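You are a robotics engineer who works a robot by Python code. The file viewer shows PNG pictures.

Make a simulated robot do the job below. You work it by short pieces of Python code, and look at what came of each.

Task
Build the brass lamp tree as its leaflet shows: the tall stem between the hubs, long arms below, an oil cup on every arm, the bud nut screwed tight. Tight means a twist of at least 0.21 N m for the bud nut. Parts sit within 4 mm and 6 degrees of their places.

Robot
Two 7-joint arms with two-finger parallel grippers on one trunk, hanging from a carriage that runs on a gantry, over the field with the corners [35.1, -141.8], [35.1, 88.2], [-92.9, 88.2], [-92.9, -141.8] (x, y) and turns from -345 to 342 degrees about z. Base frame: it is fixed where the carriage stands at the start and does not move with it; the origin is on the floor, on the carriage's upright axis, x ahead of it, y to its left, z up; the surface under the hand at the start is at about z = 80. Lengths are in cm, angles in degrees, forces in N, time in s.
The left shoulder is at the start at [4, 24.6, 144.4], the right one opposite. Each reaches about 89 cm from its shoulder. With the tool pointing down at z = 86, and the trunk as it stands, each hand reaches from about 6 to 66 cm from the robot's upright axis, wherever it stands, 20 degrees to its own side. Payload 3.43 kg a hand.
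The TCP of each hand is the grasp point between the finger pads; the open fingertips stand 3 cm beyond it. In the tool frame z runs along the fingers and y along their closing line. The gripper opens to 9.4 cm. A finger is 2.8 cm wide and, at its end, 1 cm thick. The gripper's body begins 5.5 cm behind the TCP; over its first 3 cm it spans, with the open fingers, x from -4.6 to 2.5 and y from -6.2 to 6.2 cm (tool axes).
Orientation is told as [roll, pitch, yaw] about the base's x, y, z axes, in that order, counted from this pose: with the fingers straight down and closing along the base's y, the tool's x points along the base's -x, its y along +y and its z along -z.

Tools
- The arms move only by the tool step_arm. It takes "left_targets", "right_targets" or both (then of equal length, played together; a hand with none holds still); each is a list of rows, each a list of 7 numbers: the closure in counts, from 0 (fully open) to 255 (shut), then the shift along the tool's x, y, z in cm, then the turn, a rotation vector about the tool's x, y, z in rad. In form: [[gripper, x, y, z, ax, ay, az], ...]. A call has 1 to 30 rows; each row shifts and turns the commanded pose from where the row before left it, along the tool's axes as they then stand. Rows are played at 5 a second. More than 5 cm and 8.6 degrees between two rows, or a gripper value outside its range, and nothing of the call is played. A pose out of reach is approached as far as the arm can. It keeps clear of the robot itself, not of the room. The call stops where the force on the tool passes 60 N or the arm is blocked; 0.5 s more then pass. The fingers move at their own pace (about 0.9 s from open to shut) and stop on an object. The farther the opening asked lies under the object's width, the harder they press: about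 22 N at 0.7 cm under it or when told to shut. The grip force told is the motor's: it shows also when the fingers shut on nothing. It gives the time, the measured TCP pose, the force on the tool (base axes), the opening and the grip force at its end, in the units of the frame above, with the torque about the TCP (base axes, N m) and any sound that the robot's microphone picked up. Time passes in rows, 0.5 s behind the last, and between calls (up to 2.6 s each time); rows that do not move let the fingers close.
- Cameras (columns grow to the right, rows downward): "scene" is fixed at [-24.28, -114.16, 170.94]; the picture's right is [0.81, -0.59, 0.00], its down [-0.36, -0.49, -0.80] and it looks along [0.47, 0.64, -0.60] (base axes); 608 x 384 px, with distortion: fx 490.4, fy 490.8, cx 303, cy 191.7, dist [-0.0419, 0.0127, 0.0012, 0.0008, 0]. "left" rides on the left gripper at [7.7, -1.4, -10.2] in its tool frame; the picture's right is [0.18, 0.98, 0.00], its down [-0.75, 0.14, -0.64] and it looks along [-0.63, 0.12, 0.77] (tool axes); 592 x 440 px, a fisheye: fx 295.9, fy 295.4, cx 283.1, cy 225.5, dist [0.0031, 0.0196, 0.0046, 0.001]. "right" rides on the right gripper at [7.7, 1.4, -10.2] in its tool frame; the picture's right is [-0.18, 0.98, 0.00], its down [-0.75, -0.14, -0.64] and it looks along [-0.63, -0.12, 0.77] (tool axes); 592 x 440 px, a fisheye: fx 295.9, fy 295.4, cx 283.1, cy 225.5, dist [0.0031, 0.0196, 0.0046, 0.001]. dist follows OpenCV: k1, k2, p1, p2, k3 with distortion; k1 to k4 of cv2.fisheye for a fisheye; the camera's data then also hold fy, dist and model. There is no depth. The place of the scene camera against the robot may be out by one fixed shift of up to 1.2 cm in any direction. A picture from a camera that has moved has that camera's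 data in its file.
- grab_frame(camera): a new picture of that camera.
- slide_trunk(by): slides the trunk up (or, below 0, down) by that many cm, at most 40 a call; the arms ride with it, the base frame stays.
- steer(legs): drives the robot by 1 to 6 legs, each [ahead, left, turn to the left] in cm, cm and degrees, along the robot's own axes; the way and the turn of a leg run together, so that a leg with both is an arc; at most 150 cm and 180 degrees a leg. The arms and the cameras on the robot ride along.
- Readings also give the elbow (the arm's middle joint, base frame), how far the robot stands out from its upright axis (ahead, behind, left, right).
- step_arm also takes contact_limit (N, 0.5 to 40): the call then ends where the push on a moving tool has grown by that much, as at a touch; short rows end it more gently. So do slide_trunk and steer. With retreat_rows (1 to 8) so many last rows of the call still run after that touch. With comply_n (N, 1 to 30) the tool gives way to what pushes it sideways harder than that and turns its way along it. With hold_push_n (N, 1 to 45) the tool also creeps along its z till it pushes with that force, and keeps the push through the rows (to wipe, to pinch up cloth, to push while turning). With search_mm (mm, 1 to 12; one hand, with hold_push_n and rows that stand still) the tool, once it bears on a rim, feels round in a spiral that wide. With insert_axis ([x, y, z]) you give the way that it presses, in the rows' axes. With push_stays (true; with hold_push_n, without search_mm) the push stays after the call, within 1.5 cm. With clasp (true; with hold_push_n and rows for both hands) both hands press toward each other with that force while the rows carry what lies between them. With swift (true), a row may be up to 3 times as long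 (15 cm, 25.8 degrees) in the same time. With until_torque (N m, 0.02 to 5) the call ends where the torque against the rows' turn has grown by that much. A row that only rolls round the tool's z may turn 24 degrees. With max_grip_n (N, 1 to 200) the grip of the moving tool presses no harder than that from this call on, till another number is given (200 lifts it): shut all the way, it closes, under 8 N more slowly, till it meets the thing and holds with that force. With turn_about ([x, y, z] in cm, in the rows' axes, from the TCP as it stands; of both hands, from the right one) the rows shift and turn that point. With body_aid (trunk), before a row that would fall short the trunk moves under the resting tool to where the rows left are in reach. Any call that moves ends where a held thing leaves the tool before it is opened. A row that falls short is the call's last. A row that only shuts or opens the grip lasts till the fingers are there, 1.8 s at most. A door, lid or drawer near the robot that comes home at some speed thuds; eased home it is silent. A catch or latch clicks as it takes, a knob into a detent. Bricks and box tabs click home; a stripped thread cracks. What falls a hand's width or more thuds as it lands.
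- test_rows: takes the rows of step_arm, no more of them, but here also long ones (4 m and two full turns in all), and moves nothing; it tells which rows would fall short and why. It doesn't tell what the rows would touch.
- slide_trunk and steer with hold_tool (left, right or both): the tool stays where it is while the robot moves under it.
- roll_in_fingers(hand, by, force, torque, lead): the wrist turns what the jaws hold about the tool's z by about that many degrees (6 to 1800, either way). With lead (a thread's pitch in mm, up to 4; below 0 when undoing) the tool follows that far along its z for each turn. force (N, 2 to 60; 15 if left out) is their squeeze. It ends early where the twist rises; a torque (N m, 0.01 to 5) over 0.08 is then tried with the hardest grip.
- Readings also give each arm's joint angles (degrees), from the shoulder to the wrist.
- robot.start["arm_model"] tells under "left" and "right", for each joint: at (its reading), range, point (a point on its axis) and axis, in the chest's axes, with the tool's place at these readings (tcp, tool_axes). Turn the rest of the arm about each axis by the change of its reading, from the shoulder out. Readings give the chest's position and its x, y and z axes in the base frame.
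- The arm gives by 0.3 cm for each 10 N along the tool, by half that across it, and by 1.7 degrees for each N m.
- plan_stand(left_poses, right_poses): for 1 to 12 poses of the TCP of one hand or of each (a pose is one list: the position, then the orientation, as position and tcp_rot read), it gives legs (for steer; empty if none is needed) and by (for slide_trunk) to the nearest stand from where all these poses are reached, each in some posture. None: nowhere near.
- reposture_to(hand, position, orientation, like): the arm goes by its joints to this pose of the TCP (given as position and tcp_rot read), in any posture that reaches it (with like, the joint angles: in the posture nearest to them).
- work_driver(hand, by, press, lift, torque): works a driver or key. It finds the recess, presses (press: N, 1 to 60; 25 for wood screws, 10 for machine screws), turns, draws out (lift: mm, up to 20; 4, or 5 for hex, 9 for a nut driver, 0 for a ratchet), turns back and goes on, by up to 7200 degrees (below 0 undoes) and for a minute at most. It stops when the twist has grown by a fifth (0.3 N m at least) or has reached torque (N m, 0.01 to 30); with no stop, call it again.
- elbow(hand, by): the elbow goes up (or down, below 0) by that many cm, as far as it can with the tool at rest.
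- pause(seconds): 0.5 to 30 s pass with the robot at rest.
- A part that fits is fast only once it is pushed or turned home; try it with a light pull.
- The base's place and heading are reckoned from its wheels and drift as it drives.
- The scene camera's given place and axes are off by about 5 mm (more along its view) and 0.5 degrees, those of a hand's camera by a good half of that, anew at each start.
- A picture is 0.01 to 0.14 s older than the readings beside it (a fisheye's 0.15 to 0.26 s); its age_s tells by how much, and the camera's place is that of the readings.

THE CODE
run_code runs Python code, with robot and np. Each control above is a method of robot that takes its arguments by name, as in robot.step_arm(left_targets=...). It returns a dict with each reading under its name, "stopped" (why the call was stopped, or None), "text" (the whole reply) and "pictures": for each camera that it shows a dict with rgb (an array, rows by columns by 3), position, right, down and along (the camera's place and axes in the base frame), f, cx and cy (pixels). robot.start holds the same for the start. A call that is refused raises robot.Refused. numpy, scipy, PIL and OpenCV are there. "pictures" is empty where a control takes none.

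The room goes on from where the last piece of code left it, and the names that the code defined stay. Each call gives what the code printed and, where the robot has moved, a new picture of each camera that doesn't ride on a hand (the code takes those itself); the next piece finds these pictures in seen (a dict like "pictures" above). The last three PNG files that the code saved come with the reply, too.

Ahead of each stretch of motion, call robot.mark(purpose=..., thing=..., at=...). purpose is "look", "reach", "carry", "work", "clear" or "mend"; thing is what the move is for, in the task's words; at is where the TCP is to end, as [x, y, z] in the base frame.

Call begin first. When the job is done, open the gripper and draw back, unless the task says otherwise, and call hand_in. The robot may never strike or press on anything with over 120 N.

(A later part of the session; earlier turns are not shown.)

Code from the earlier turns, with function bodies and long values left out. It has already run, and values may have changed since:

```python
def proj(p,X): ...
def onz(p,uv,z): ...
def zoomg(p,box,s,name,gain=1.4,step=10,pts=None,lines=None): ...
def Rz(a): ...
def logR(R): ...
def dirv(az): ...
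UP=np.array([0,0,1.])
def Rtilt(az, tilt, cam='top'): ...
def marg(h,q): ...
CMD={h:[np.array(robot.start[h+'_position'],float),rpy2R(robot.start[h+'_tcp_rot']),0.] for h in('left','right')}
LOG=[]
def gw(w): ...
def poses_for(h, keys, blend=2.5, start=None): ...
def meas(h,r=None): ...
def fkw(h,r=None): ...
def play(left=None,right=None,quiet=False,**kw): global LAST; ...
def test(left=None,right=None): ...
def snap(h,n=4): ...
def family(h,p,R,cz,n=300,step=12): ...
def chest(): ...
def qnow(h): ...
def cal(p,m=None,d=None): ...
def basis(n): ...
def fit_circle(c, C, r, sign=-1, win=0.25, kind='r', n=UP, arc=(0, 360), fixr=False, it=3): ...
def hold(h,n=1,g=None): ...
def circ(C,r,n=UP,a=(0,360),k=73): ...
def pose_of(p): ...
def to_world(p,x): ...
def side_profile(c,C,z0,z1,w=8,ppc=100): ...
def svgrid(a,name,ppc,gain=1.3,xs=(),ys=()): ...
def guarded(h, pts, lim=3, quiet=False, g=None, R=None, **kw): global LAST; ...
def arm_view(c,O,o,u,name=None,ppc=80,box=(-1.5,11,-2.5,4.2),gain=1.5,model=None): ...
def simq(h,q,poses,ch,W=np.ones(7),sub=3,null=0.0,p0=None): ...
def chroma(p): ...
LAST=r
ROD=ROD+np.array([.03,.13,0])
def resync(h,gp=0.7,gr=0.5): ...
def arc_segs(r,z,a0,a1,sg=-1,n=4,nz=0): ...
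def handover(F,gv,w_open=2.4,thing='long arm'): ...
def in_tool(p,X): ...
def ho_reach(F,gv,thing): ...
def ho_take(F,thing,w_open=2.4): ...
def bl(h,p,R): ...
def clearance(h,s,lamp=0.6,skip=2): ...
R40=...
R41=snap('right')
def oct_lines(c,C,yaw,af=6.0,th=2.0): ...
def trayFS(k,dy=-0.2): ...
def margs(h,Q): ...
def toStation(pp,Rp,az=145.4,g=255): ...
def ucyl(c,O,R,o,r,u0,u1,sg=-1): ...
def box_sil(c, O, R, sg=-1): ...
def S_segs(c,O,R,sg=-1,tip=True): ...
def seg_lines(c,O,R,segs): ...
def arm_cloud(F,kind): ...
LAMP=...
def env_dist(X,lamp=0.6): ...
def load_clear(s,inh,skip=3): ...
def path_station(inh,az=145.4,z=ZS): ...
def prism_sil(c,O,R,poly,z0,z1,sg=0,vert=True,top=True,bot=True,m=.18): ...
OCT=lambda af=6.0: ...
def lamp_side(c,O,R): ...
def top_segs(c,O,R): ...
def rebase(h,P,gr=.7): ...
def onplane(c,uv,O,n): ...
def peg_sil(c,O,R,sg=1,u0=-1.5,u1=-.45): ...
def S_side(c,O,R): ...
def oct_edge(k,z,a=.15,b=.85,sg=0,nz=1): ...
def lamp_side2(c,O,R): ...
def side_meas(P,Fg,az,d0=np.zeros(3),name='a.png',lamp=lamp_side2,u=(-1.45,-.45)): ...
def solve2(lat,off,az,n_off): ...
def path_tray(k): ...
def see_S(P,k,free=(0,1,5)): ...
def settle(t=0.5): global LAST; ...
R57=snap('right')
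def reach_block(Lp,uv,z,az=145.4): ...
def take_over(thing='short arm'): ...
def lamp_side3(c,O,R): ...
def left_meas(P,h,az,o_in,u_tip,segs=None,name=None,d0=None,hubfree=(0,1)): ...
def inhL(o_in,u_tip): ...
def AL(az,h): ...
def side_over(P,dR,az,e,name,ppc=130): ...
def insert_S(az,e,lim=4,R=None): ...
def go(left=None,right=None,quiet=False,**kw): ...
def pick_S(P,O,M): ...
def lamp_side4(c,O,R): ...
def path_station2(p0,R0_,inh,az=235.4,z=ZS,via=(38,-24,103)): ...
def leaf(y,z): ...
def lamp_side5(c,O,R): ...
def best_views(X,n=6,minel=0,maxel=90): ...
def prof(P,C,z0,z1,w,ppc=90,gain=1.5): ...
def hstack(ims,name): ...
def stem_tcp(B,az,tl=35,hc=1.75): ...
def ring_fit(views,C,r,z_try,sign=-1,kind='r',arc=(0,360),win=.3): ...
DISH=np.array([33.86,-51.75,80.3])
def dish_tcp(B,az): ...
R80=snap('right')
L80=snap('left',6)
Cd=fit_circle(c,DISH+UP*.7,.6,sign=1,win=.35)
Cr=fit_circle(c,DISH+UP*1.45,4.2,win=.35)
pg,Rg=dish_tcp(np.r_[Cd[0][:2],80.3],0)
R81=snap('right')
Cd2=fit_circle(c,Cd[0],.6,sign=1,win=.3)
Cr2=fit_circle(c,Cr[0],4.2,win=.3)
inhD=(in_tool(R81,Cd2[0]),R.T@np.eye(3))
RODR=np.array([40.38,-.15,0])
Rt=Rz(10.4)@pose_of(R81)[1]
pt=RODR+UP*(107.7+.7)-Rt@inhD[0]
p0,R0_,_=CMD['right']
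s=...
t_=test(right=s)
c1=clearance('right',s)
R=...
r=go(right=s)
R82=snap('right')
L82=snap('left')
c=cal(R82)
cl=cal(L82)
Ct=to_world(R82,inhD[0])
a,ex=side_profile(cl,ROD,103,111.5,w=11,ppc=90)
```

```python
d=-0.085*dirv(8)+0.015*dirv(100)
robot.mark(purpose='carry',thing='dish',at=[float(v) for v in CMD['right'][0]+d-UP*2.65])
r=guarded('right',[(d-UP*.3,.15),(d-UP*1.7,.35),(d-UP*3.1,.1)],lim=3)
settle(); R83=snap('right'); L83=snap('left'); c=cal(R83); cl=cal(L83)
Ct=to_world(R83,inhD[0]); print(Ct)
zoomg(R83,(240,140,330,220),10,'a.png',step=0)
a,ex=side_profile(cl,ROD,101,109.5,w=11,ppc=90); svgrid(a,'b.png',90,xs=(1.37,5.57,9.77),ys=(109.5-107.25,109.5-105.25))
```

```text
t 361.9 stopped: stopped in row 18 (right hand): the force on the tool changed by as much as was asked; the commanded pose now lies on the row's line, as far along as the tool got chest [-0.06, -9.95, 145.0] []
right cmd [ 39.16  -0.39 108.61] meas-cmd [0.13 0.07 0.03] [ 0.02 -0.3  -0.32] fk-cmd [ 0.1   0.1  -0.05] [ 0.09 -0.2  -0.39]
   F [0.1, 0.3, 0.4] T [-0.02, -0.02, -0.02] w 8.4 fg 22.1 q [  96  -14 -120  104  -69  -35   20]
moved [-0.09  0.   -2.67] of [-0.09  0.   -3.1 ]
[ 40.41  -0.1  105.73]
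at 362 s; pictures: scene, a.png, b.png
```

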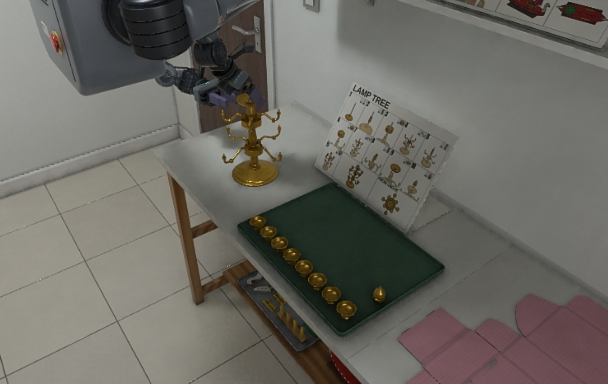

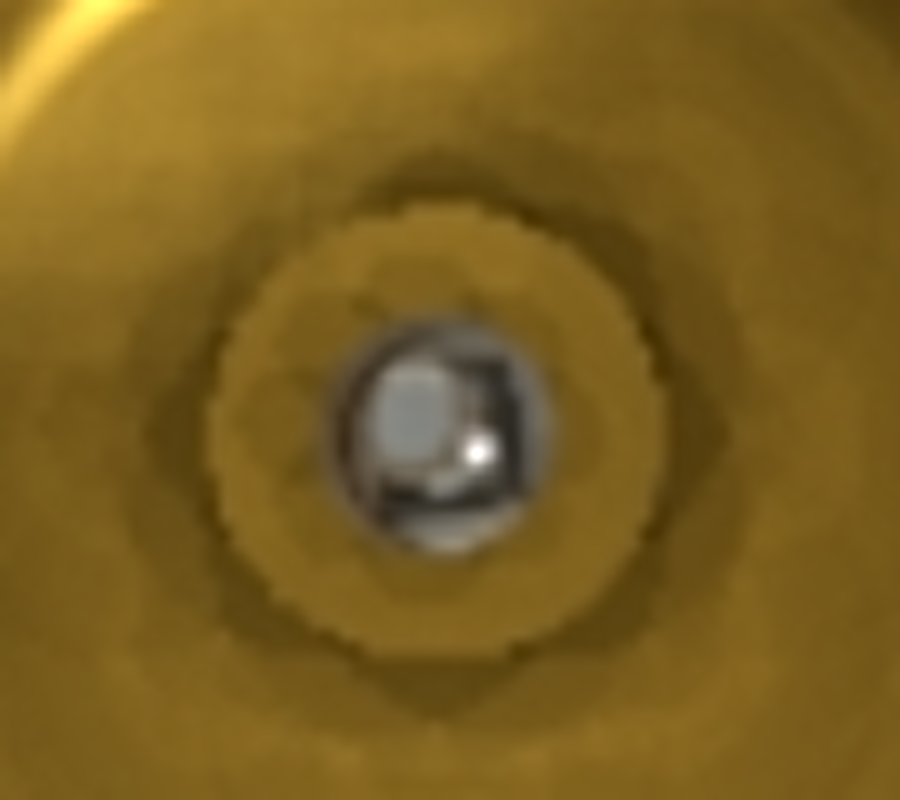

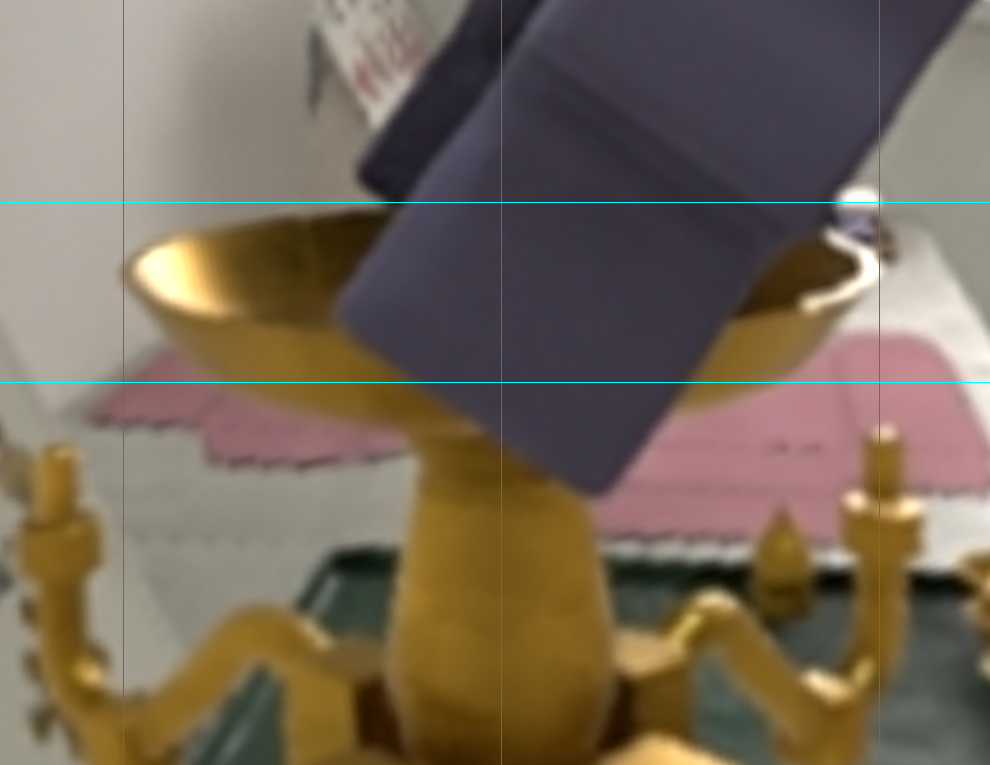

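```python
LAMP.append(np.array([[*(ROD+dirv(a)*3.6+UP*106),.7] for a in range(0,360,15)]+[[*(ROD+UP*z),1.35] for z in(101,102.5,104)]))
def vert(az): return Rtilt(az,0)
def bm(h,p,R,ch):
    f=family(h,np.array(p)-np.array([ch[0],ch[1],0]),R,ch[2],step=15); f=[q for q in f if q[2]<-60] or []
    if not f: return None
    q=max(f,key=lambda q:marg(h,q)); return q
T=[('nut',ROD+UP*110.3,10)]+[('L%d'%a,ROD+dirv(a)*11.7+UP*98.5,a) for a in(10,100,165,280)]+[('U%d'%a,ROD+dirv(a)*8.2+UP*109,a) for a in(55,145,235,325)]+[('cup0',np.array([26.4,-62,85.3]),90),('cup7',np.array([26.4,-23.5,85.3]),90),('cup0b',np.array([26.4,-62,85.3]),270),('cup7b',np.array([26.4,-23.5,85.3]),270),('nutp',np.array([35.9,-63.1,83.6]),0)]
for ch in [(0,-10,144.6),(0,0,144.6),(0,8,144.6),(0,0,150),(0,8,150)]:
    print(ch,end=': ')
    for nm,p,az in T:
        q=bm('right',p,vert(az),ch); print(nm,'-' if q is None else '%d(%d)'%(marg('right',q),q[6]),end='  ')
    print()
```

```text
(0, -10, 144.6): nut 12(-2)  L10 -  L100 -  L165 10(59)  L280 23(71)  U55 0(-65)  U145 5(-129)  U235 18(143)  U325 17(27)  cup0 7(-164)  cup7 31(-113)  cup0b 47(6)  cup7b 29(63)  nutp 41(-85)  
(0, 0, 144.6): nut 24(-2)  L10 18(-36)  L100 11(-107)  L165 19(-149)  L280 20(67)  U55 14(-52)  U145 19(-128)  U235 18(131)  U325 21(25)  cup0 0(-171)  cup7 33(-137)  cup0b 47(-3)  cup7b 33(41)  nutp 40(-90)  
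(0, 8, 144.6): nut 20(-10)  L10 19(-38)  L100 18(-102)  L165 17(-154)  L280 22(52)  U55 17(-52)  U145 20(-127)  U235 17(122)  U325 21(21)  cup0 14(157)  cup7 25(-146)  cup0b 48(-7)  cup7b 39(30)  nutp 1(-51)  
(0, 0, 150): nut 25(-6)  L10 15(-54)  L100 10(-117)  L165 16(31)  L280 25(56)  U55 14(-57)  U145 19(-131)  U235 18(126)  U325 22(22)  cup0 6(165)  cup7 30(-135)  cup0b 50(-7)  cup7b 41(33)  nutp 23(-84)  
(0, 8, 150): nut 19(-15)  L10 23(-43)  L100 21(-109)  L165 14(14)  L280 24(46)  U55 22(-62)  U145 23(-135)  U235 17(117)  U325 19(14)  cup0 19(152)  cup7 24(-147)  cup0b 33(3)  cup7b 47(25)  nutp -
at 362 s; pictures: none, as the robot has not moved
```

```python
ims=[]
for P in (R41,R40,R80):
    ims.append(arm_view(cal(P),np.array([36,-63,81.5]),np.array([1.,0,0]),np.array([0,1.,0]),None,ppc=60,box=(-3.5,3.5,-4,3)))
hstack(ims,'a.png')
ims=[]
for P in (R41,R57,R80):
    ims.append(arm_view(cal(P),np.array([36,-63,80.3]),np.array([1.,0,0]),np.array([0,1.,0]),None,ppc=60,box=(-3.5,3.5,-4,3),gain=2.5))
hstack(ims,'b.png')
```

```text
at 362 s; pictures: a.png, b.png
```

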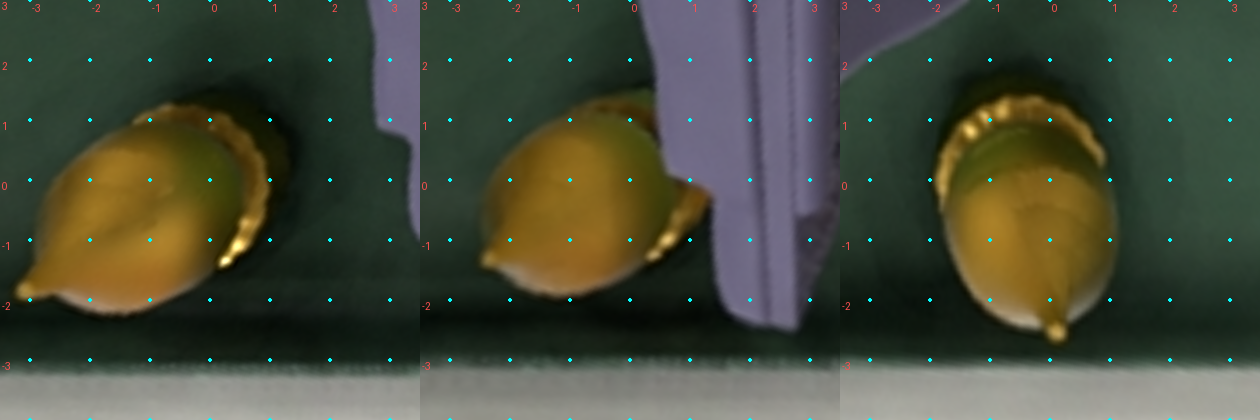

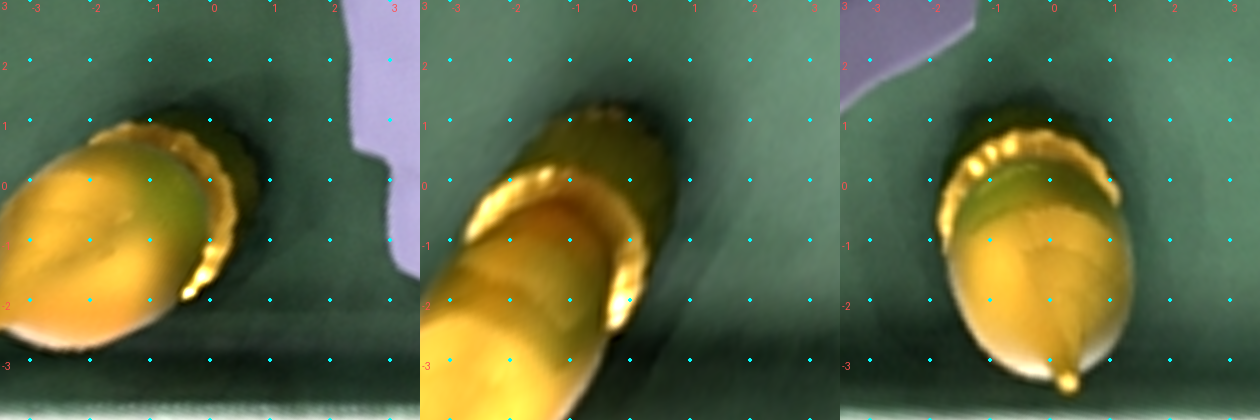

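```python
cs_=[cal(P) for P in(R41,R40,R80)]
pl_=[np.array([36-3.5+25/60,-63+3-290/60,81.5]),np.array([36-3.5+69/60,-63+3-259/60,81.5]),np.array([36-3.5+217/60,-63+3-332/60,81.5])]
A=np.zeros((3,3));b=np.zeros(3)
for c,X in zip(cs_,pl_):
    d=X-c['position']; d/=np.linalg.norm(d); M=np.eye(3)-np.outer(d,d); A+=M; b+=M@c['position']
tip=np.linalg.solve(A,b); print('tip',tip)
NUT=np.r_[tip[:2],80.3]
resync('right'); p0,R0_,_=CMD['right']
pg=NUT+UP*3.27; Rg=vert(-90)
s=poses_for('right',[(p0+UP*4.0,None,None,2.0),(np.array([37.5,-14,112]),Rtilt(-5,28),gw(7)),(np.array([35.5,-50,99]),Rtilt(-65,5),gw(4.4)),(pg+UP*9,Rg,None),(pg+UP*5.5,Rg,None,2.0)],start=(p0,R0_,0))
t_=test(right=s); c1=clearance('right',s); print(margs('right',simq('right',qnow('right'),s,chest())))
for p,R,g in s[:7]: print((p+3*R[:,2]-1.4*R[:,0]-RODR).round(1),end=' ')
```

```text
tip [ 35.57 -63.12  84.99]
test n=23: every row is in reach
right min clearance 6.0 row 0 point 10 [ 32.4  -1.6 110.8] end q [  79.   64. -138.   81.  -32.    3.   21.    0.]
7.408854453905477
[ -0.6  -0.1 105.8] [ -0.6  -0.1 106.9] [ -0.7  -0.8 108.2] [ -1.  -3. 109.] [ -1.6  -6.7 109. ] [ -2.2 -10.7 108.8] [ -2.7 -14.6 108.1]
at 362 s; pictures: scene
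```

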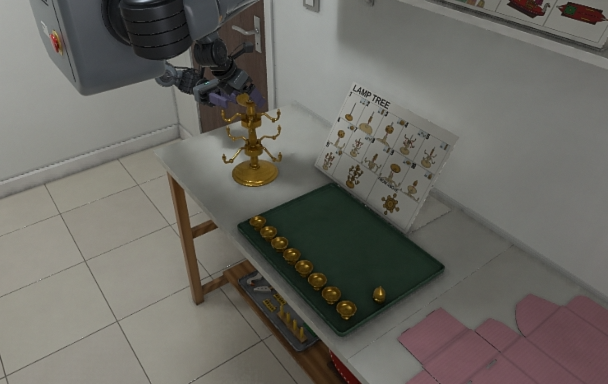

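```python
robot.mark(purpose='clear',thing='dish',at=[float(v) for v in p0+UP*4])
r=play(right=hold('right',1,0),quiet=True); assert r['right_grip_width']>9.0
robot.mark(purpose='reach',thing='bud nut',at=[float(v) for v in pg])
r=go(right=s)
R84=snap('right',6); L84=snap('left',6); c=cal(R84); cl=cal(L84)
zoomg(R84,(230,60,350,180),8,'a.png',lines=[proj(c,circ(NUT+UP*z,1.4)) for z in(0,1.2)],pts=proj(c,tip),step=0,gain=1.8)
a,ex=side_profile(cl,ROD,101,109.5,w=11,ppc=90); svgrid(a,'b.png',90,xs=(1.37,9.77),ys=(109.5-107.25,109.5-105.25))
```

```text
t 368.3 stopped: None chest [-0.06, -9.95, 144.95] []
right cmd [ 35.57 -63.12  89.07] meas-cmd [ 0.12 -0.03 -0.21] [-0.   0.4  0.2] fk-cmd [ 0.03 -0.11 -0.18] [-0.06  0.34  0.09]
   F [0.2, 0.3, -0.5] T [-0.02, -0.01, 0.02] w 4.41 fg 0.1 q [  70   67 -123   80  -38    0   15]
at 368 s; pictures: scene, a.png, b.png
```

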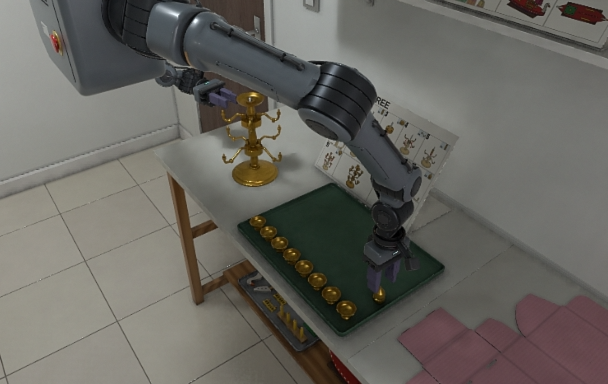

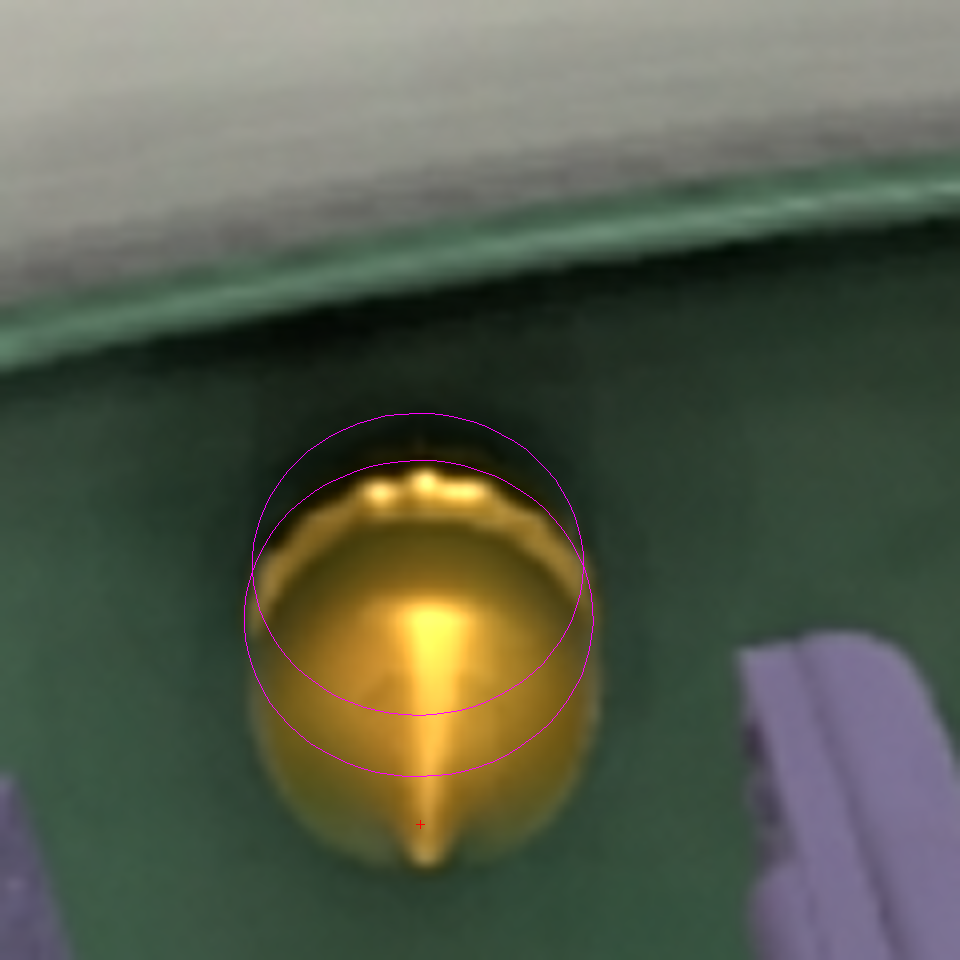

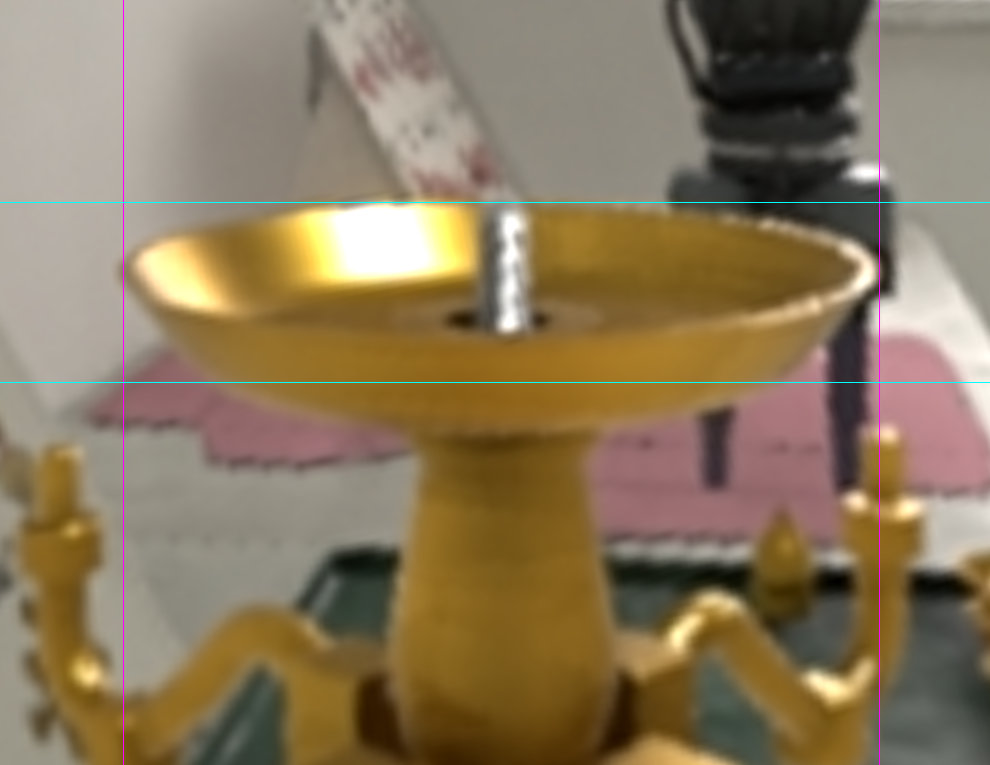

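```python
for z in(84.9,85.0,85.1,85.2): print(z,onz(c,(283.3,166.6),z))
for z in(81.3,81.4,81.5): print(z,fit_circle(c,np.array([35.55,-63.0,z]),1.38,arc=(170,370),fixr=True,win=.25))
print(basis(UP))
print(pose_of(R84)[0])
```

```text
84.9 [ 35.56 -62.82  84.9 ]
85.0 [ 35.55 -62.88  85.  ]
85.1 [ 35.54 -62.93  85.1 ]
85.2 [ 35.53 -62.99  85.2 ]
81.3 (array([ 35.56, -62.94,  81.3 ]), 1.38, 0.019429237466120464, 64)
81.4 (array([ 35.56, -62.98,  81.4 ]), 1.38, 0.019836396185982208, 64)
81.5 (array([ 35.56, -63.01,  81.5 ]), 1.38, 0.017650584118830137, 63)
(array([1., 0., 0.]), array([0., 1., 0.]), array([0., 0., 1.]))
[ 35.64 -63.15  88.93]
at 368 s; pictures: none, as the robot has not moved
```

```python
rebase('right',R84)
pg=np.array([35.55,-62.95,83.6])
robot.mark(purpose='reach',thing='bud nut',at=[float(v) for v in pg])
r=go(right=poses_for('right',[(pg+UP*1.2,Rg,None,1.8),(pg,Rg,None,.7)],blend=1.5))
R85=snap('right',6); c=cal(R85); t,R=pose_of(R85); print(t)
ax=lambda h:t+R[:,2]*(t[2]-80.3-h)
zoomg(R85,(230,110,350,260),7,'a.png',lines=[proj(c,circ(ax(z),1.38)) for z in(0,1.1)],pts=proj(c,[ax(4.7),ax(4.9)]),step=10,gain=1.8)
```

```text
t 370.3 stopped: None chest [0.07, -9.92, 144.16] []
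right cmd [ 35.55 -62.95  83.6 ] meas-cmd [-0.02  0.06  0.13] [ 0.1 -0.3  0.1] fk-cmd [ 0.06 -0.12  0.13] [ 0.07 -0.36  0.05]
   F [-0.6, 0.6, -0.4] T [0.01, 0.01, 0.0] w 4.41 fg 0.2 q [  63   62 -122   73  -32    2   16]
[ 35.54 -63.01  83.71]
at 370 s; pictures: scene, a.png
```

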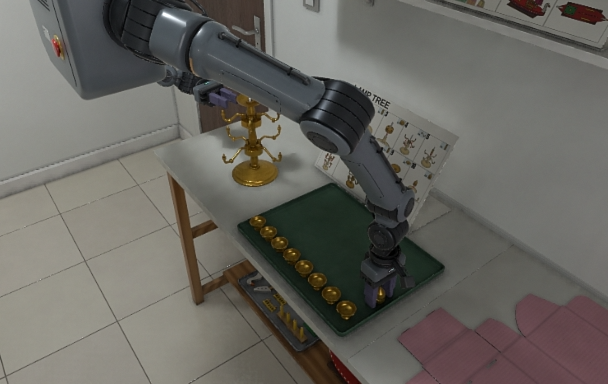

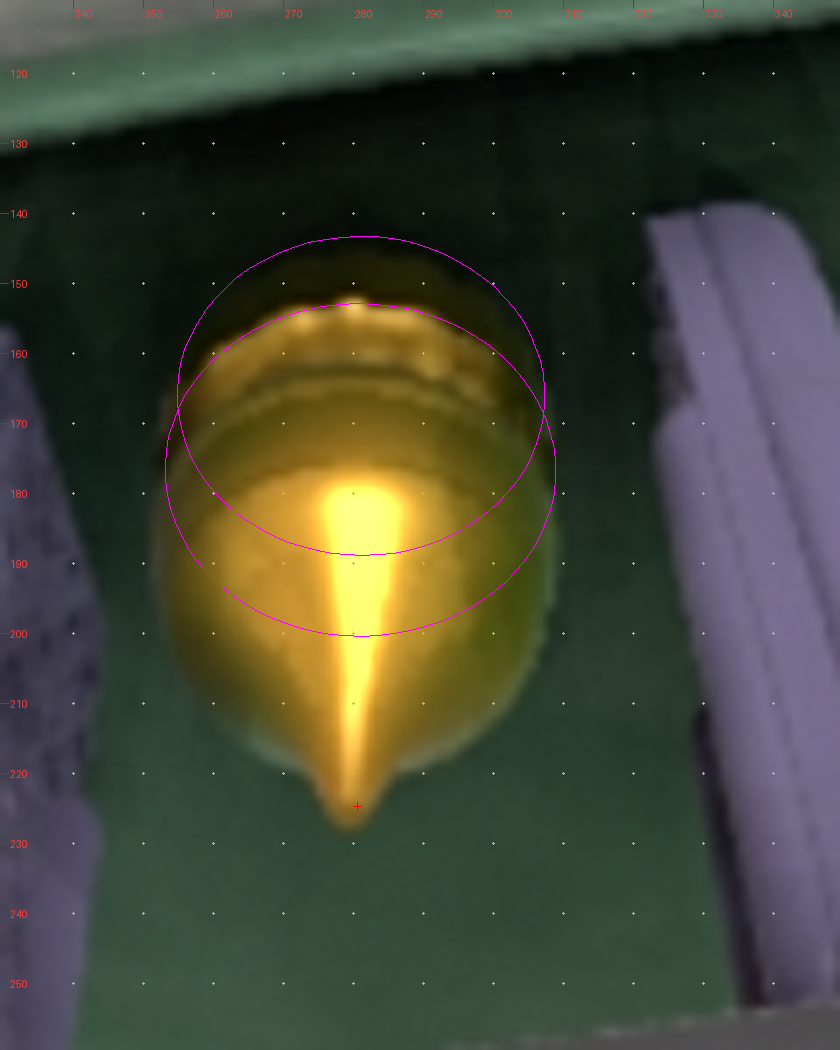

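```python
r=go(right=hold('right',1,255))
R86=snap('right',6); c=cal(R86); t,R=pose_of(R86); print(t)
zoomg(R86,(230,110,350,260),7,'a.png',lines=[proj(c,circ(ax(z),1.38)) for z in(0,1.1)],pts=proj(c,[ax(4.7),ax(4.9)]),step=10,gain=1.8)
HN=t[2]-80.3; print('nut bottom below TCP',HN, np.degrees(logR(R@vert(-90).T)))
rebase('right',R86)
Rt=Rz(100)@R; pt=RODR+UP*(107.65+HN); p0=CMD['right'][0]
s=poses_for('right',[(p0+UP*4,None,None,2.5),(np.array([37,-45,101]),Rz(30)@R,None),(np.array([39.5,-14,113]),Rz(85)@R,None),(pt+UP*1.5+np.array([0,-2,0]),Rt,None),(pt,Rt,None,1.5)])
t_=test(right=s); c1=clearance('right',s); Q=simq('right',qnow('right'),s,chest()); print(margs('right',Q))
s2=[(pt,Rz(a)@Rt,255) for a in list(range(0,151,15))+list(range(135,-161,-15))]; Q2=simq('right',Q[-1,:7],s2,chest()); print(Q2[[10,-1]].round(),Q2[:,7].max())
for p,R,g in s[-9:]: print((p-UP*HN-RODR).round(1),end=' ')
```

```text
t 371.8 stopped: None chest [0.07, -9.92, 144.16] []
right cmd [ 35.55 -62.95  83.6 ] meas-cmd [-0.02  0.05  0.13] [ 0.1 -0.3  0.1] fk-cmd [ 0.02 -0.13  0.13] [ 0.05 -0.26  0.04]
   F [-1.0, 0.0, -0.5] T [0.01, 0.04, 0.0] w 2.68 fg 21.8 q [  63   62 -122   73  -32    2   16]
[ 35.54 -63.01  83.71]
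nut bottom below TCP 3.4107098293045937 [ 0.09 -0.26  0.06]
test n=22: every row is in reach
right min clearance 9.3 row 21 point 21 [ 39.7  -0.3 137.8] end q [  94.   -7. -107.   86.  -73.    6.   -7.    0.]
9.55180327237278
[[ 113.  -16. -128.   92.  -45.   21. -142.    0.]
 [  85.   -6.  -96.   83.  -84.   -4.  139.    0.]] 2.41100681420137e-10
[ -1.6 -22.5 106.3] [ -1.3 -18.6 107.8] [ -0.9 -14.6 108.9] [ -0.6 -10.6 109.4] [ -0.3  -6.5 109.3] [ -0.1  -3.2 108.9] [ -0.   -1.1 108.4] [  0.   -0.3 107.8] [  0.    0.  107.7]
at 372 s; pictures: scene, a.png
```

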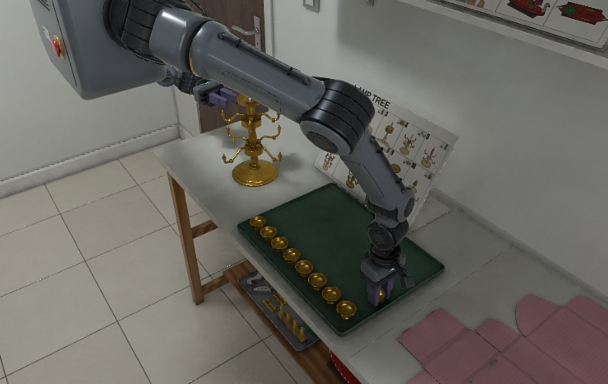

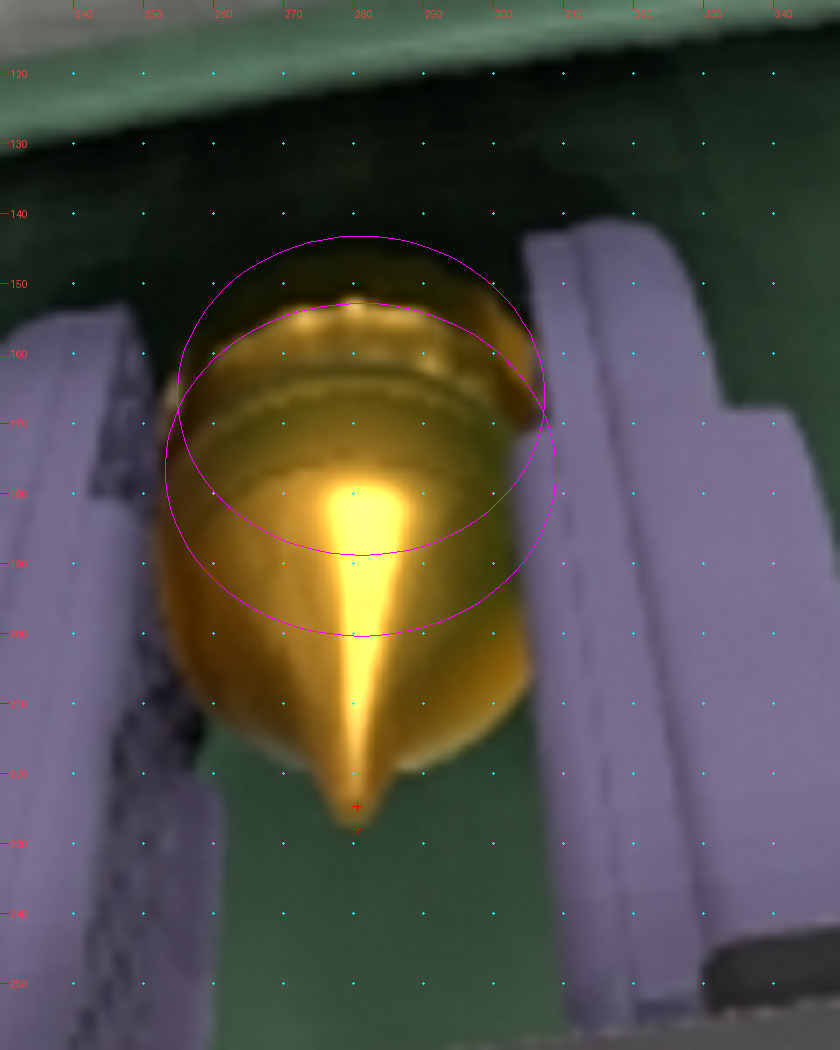

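```python
Rt=vert(10)
s=poses_for('right',[(p0+UP*4,None,None,2.5),(np.array([37,-45,101]),vert(-60),None),(np.array([39.5,-14,113]),vert(-5),None),(pt+UP*1.5+np.array([0,-2,0]),Rt,None),(pt,Rt,None,1.5)])
t_=test(right=s); assert 'every row' in t_['text']
robot.mark(purpose='carry',thing='bud nut',at=[float(v) for v in pt])
r=go(right=s)
R87=snap('right',6); L87=snap('left',6); c=cal(R87); cl=cal(L87); t,R=pose_of(R87)
Cn=t+R[:,2]*HN; print(Cn)
zoomg(R87,(180,40,390,250),5,'a.png',lines=[proj(c,circ(Cn+UP*z,1.38)) for z in(0,1.1)]+[proj(c,circ(np.r_[Cn[:2],106.5],4.2))],step=0,gain=1.4)
a,ex=side_profile(cl,ROD,103,111.5,w=11,ppc=90); svgrid(a,'b.png',90,xs=(4.2,5.6,7.0),ys=(111.5-107.25,111.5-105.25))
```

```text
test n=22: every row is in reach
t 377.2 stopped: None chest [-0.02, -9.94, 144.36] []
right cmd [ 40.38  -0.15 111.06] meas-cmd [ 0.13  0.08 -0.01] [-0.1  -0.02 -0.  ] fk-cmd [ 0.11 -0.01 -0.08] [-0.12 -0.03 -0.06]
   F [-0.5, -0.2, -2.4] T [0.0, -0.02, 0.04] w 2.68 fg 21.7 q [  98   -8 -112   87  -67   10   -4]
[ 40.49  -0.15 107.6 ]
at 377 s; pictures: scene, a.png, b.png
```

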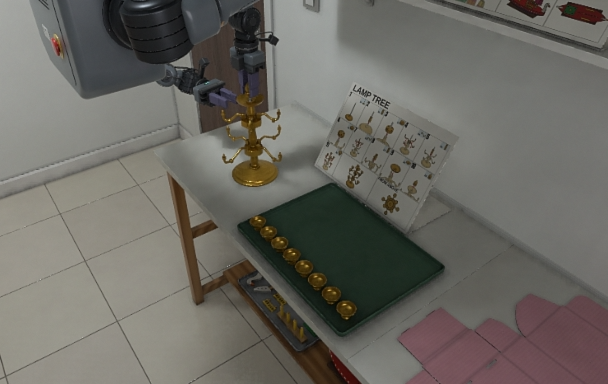

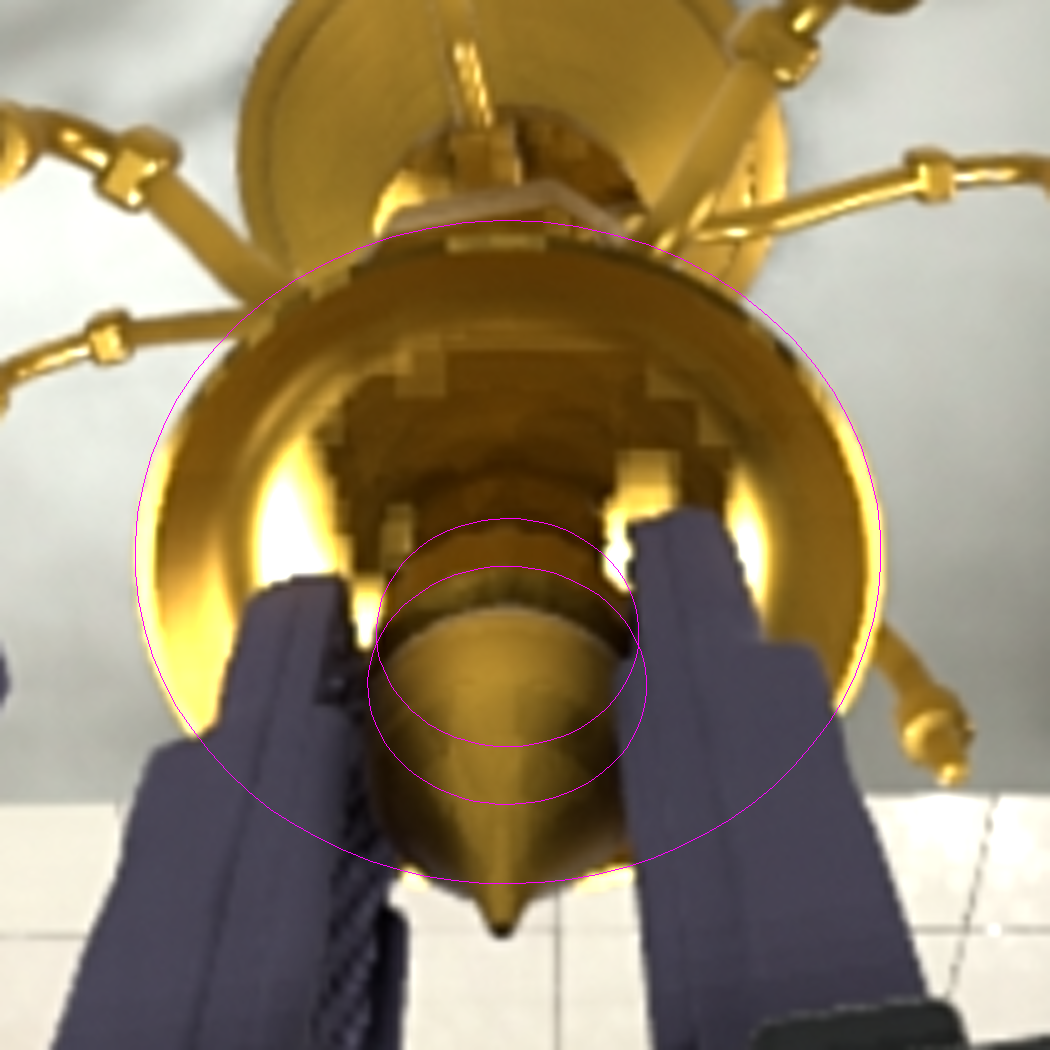

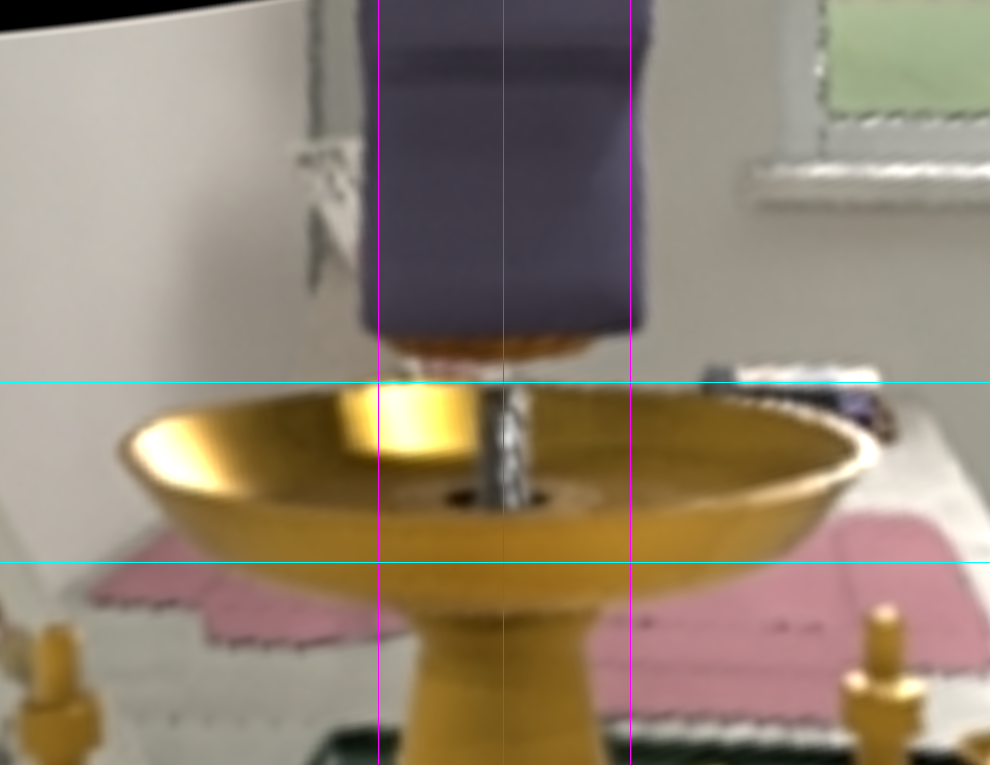

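```python
d=-0.15*dirv(7)+0.035*dirv(-80)
robot.mark(purpose='carry',thing='bud nut',at=[float(v) for v in CMD['right'][0]+d-UP*.8])
r=guarded('right',[(d-UP*.1,.1),(d-UP*1.5,.07)],lim=2.5)
settle(); R88=snap('right',6); L88=snap('left',6); c=cal(R88); cl=cal(L88); t,R=pose_of(R88)
Cn=t+R[:,2]*HN; print(Cn,LAST['right_ft_force'])
zoomg(R88,(180,40,390,250),5,'a.png',lines=[proj(c,circ(Cn+UP*z,1.38)) for z in(0,1.1)]+[proj(c,circ(np.r_[Cn[:2],106.5],4.2))],step=0,gain=1.4)
a,ex=side_profile(cl,ROD,103,111.5,w=11,ppc=90); svgrid(a,'b.png',90,xs=(4.2,5.6,7.0),ys=(111.5-107.25,111.5-105.25))
```

```text
t 379.9 stopped: stopped in row 11 (right hand): the force on the tool changed by as much as was asked; the commanded pose now lies on the row's line, as far along as the tool got chest [-0.03, -9.94, 144.35] []
right cmd [ 40.24  -0.2  110.5 ] meas-cmd [ 0.14  0.13 -0.01] [-0.1  -0.02 -0.  ] fk-cmd [0.23 0.06 0.02] [-0.04 -0.12 -0.03]
   F [1.0, 0.1, -1.7] T [0.03, 0.0, -0.03] w 2.68 fg 22.2 q [  98   -9 -112   87  -67    9   -4]
moved [-0.14 -0.05 -0.56] of [-0.14 -0.05 -1.5 ]
[ 40.38  -0.17 107.1 ] [0.2, -0.2, -1.6]
at 380 s; pictures: scene, a.png, b.png
```

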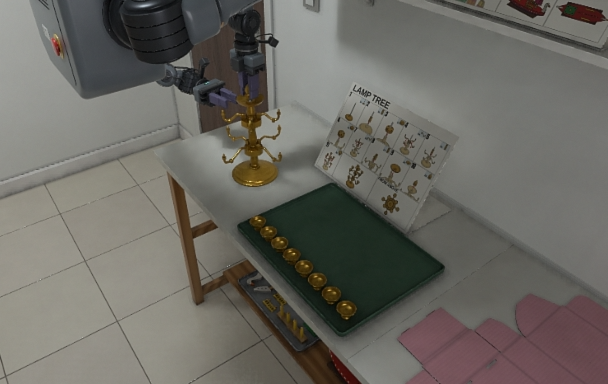

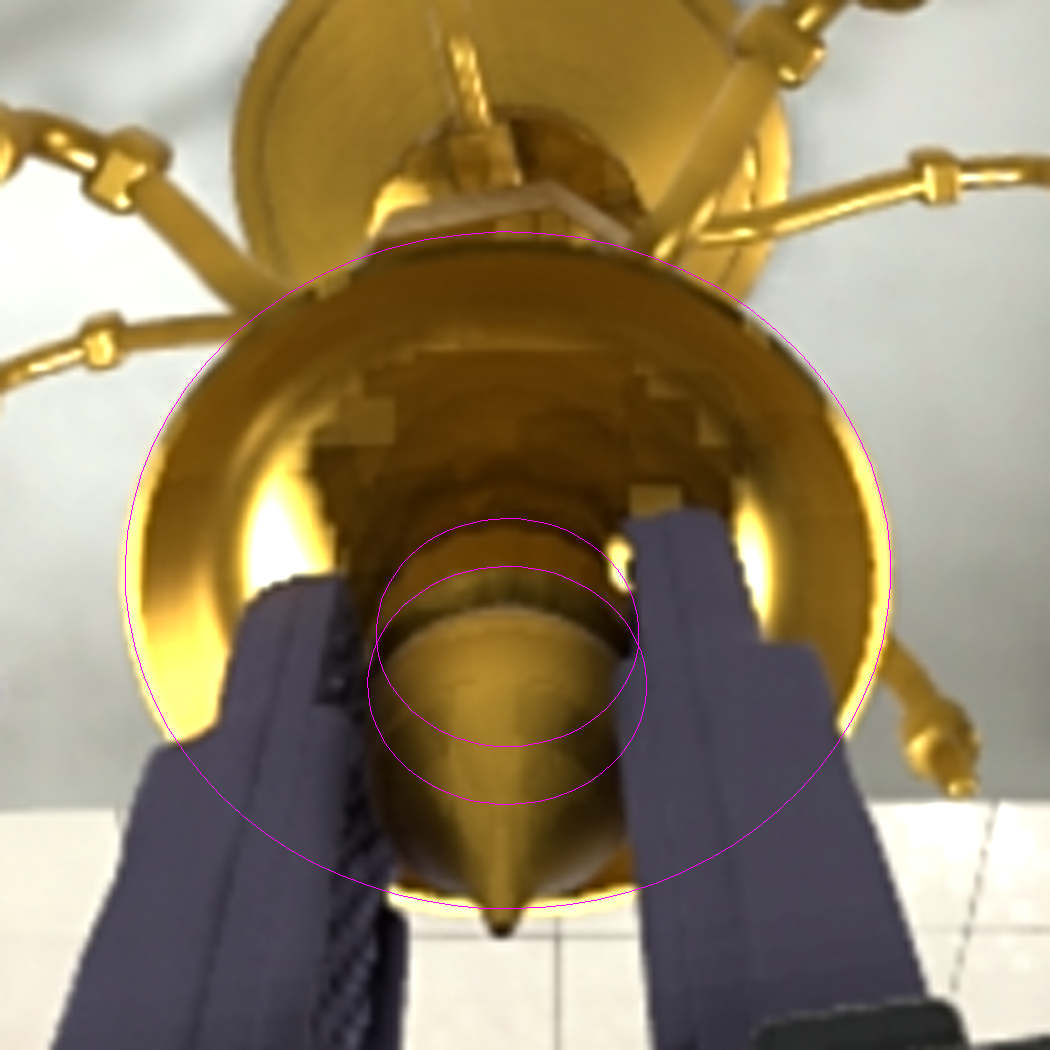

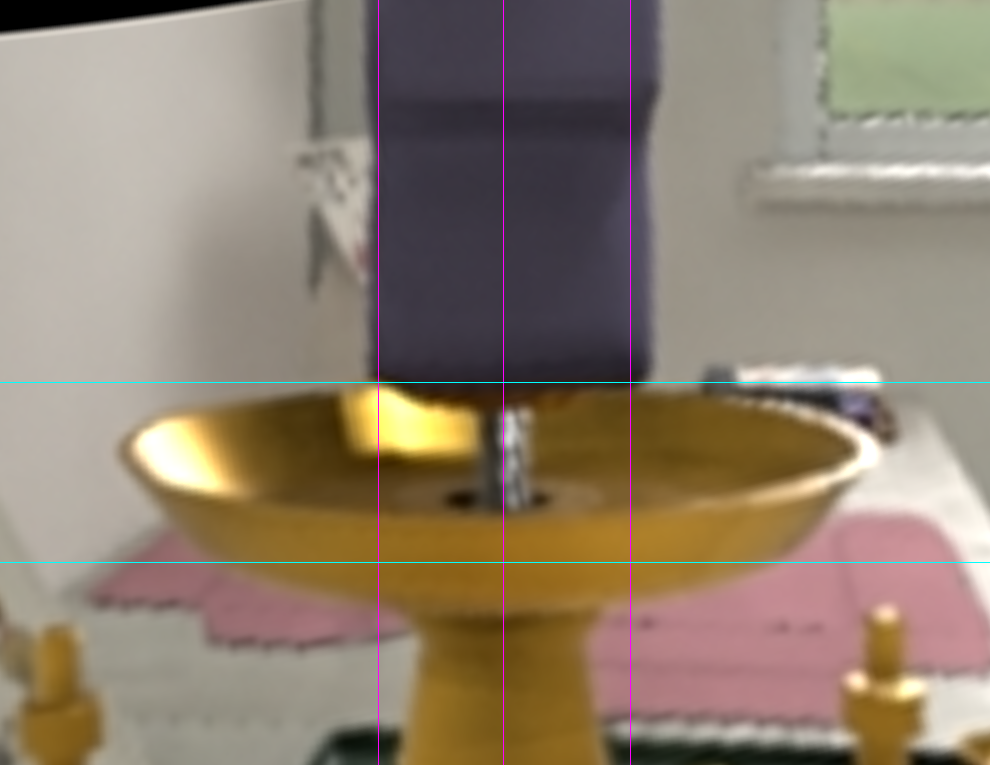

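```python
def raw(h,rows,**kw):
    global LAST
    r=robot.step_arm(**{h+'_targets':[[float(v) for v in x] for x in rows]},**kw); LAST=r
    p,R=meas(h); pf,Rf=fkw(h); CMD[h][0]=(p+pf)/2; CMD[h][1]=R; CMD[h][2]=rows[-1][0]
    LOG.append((r,{k:[np.copy(x) for x in CMD[k]] for k in CMD})); return r
robot.mark(purpose='work',thing='bud nut',at=[float(v) for v in CMD['right'][0]])
dt=CMD['right'][1].T@(-0.06*dirv(7))
rows=[[255,dt[0],dt[1],0,0,0,0]]+[[255,0,0,0,0,0,np.radians(-a)] for a in(8,14,16,16,16,16,16,12,6)]
r=raw('right',rows,hold_push_n=3); print(r['text'])
settle(); R89=snap('right',6); L89=snap('left',6); c=cal(R89); cl=cal(L89); t,R=pose_of(R89)
Cn=t+R[:,2]*HN; print(Cn,LAST['right_ft_force'],LAST['right_ft_torque'])
zoomg(R89,(180,40,390,250),5,'a.png',lines=[proj(c,circ(Cn+UP*z,1.38)) for z in(0,1.1)]+[proj(c,circ(np.r_[Cn[:2],106.5],4.2))],step=0,gain=1.4)
a,ex=side_profile(cl,ROD,103,111.5,w=11,ppc=90); svgrid(a,'b.png',90,xs=(4.2,5.6,7.0),ys=(111.5-107.25,111.5-105.25))
```

```text
time: 382.9
left_position: [38.38, 11.41, 102.5]
left_tcp_rot: [-147.1, 89.8, -46.6]
left_ft_force: [-0.1, -0.3, 0.2]
left_ft_torque: [-0.02, 0.02, 0.02]
left_grip_width: 3.04
left_finger_force: 0.0
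left_joint angles: [47.9, 59.6, -113.1, 86.5, 37.2, 54.2, -119.4]
left_elbow: [17.75, 42.51, 130.19]
right_position: [40.39, -0.09, 109.67]
right_tcp_rot: [0.0, -0.2, -49.9]
right_ft_force: [1.6, 0.4, -0.4]
right_ft_torque: [0.03, 0.01, -0.09]
right_grip_width: 2.67
right_finger_force: 21.8
right_joint angles: [111.5, -16.5, -129.9, 90.5, -43.6, 20.2, -112.0]
right_elbow: [34.29, -22.8, 154.13]
right joints allow a turn about the tool's z of: [300.0, -70.0]
trunk travel left (down, up): [-59.7, 18.4]
robot x, y, heading: [-0.02, -10.01, -0.0]
stands out: [45.7, 9.4, 59.8, 31.7]
chest position: [-0.0, -9.94, 144.35]
chest axes: [[1.0, 0.001, 0.0002], [-0.001, 1.0, -0.0001], [-0.0002, 0.0001, 1.0]]
[ 40.4   -0.09 106.24] [1.0, -0.8, -0.2] [-0.01, 0.01, 0.05]
at 383 s; pictures: scene, a.png, b.png
```

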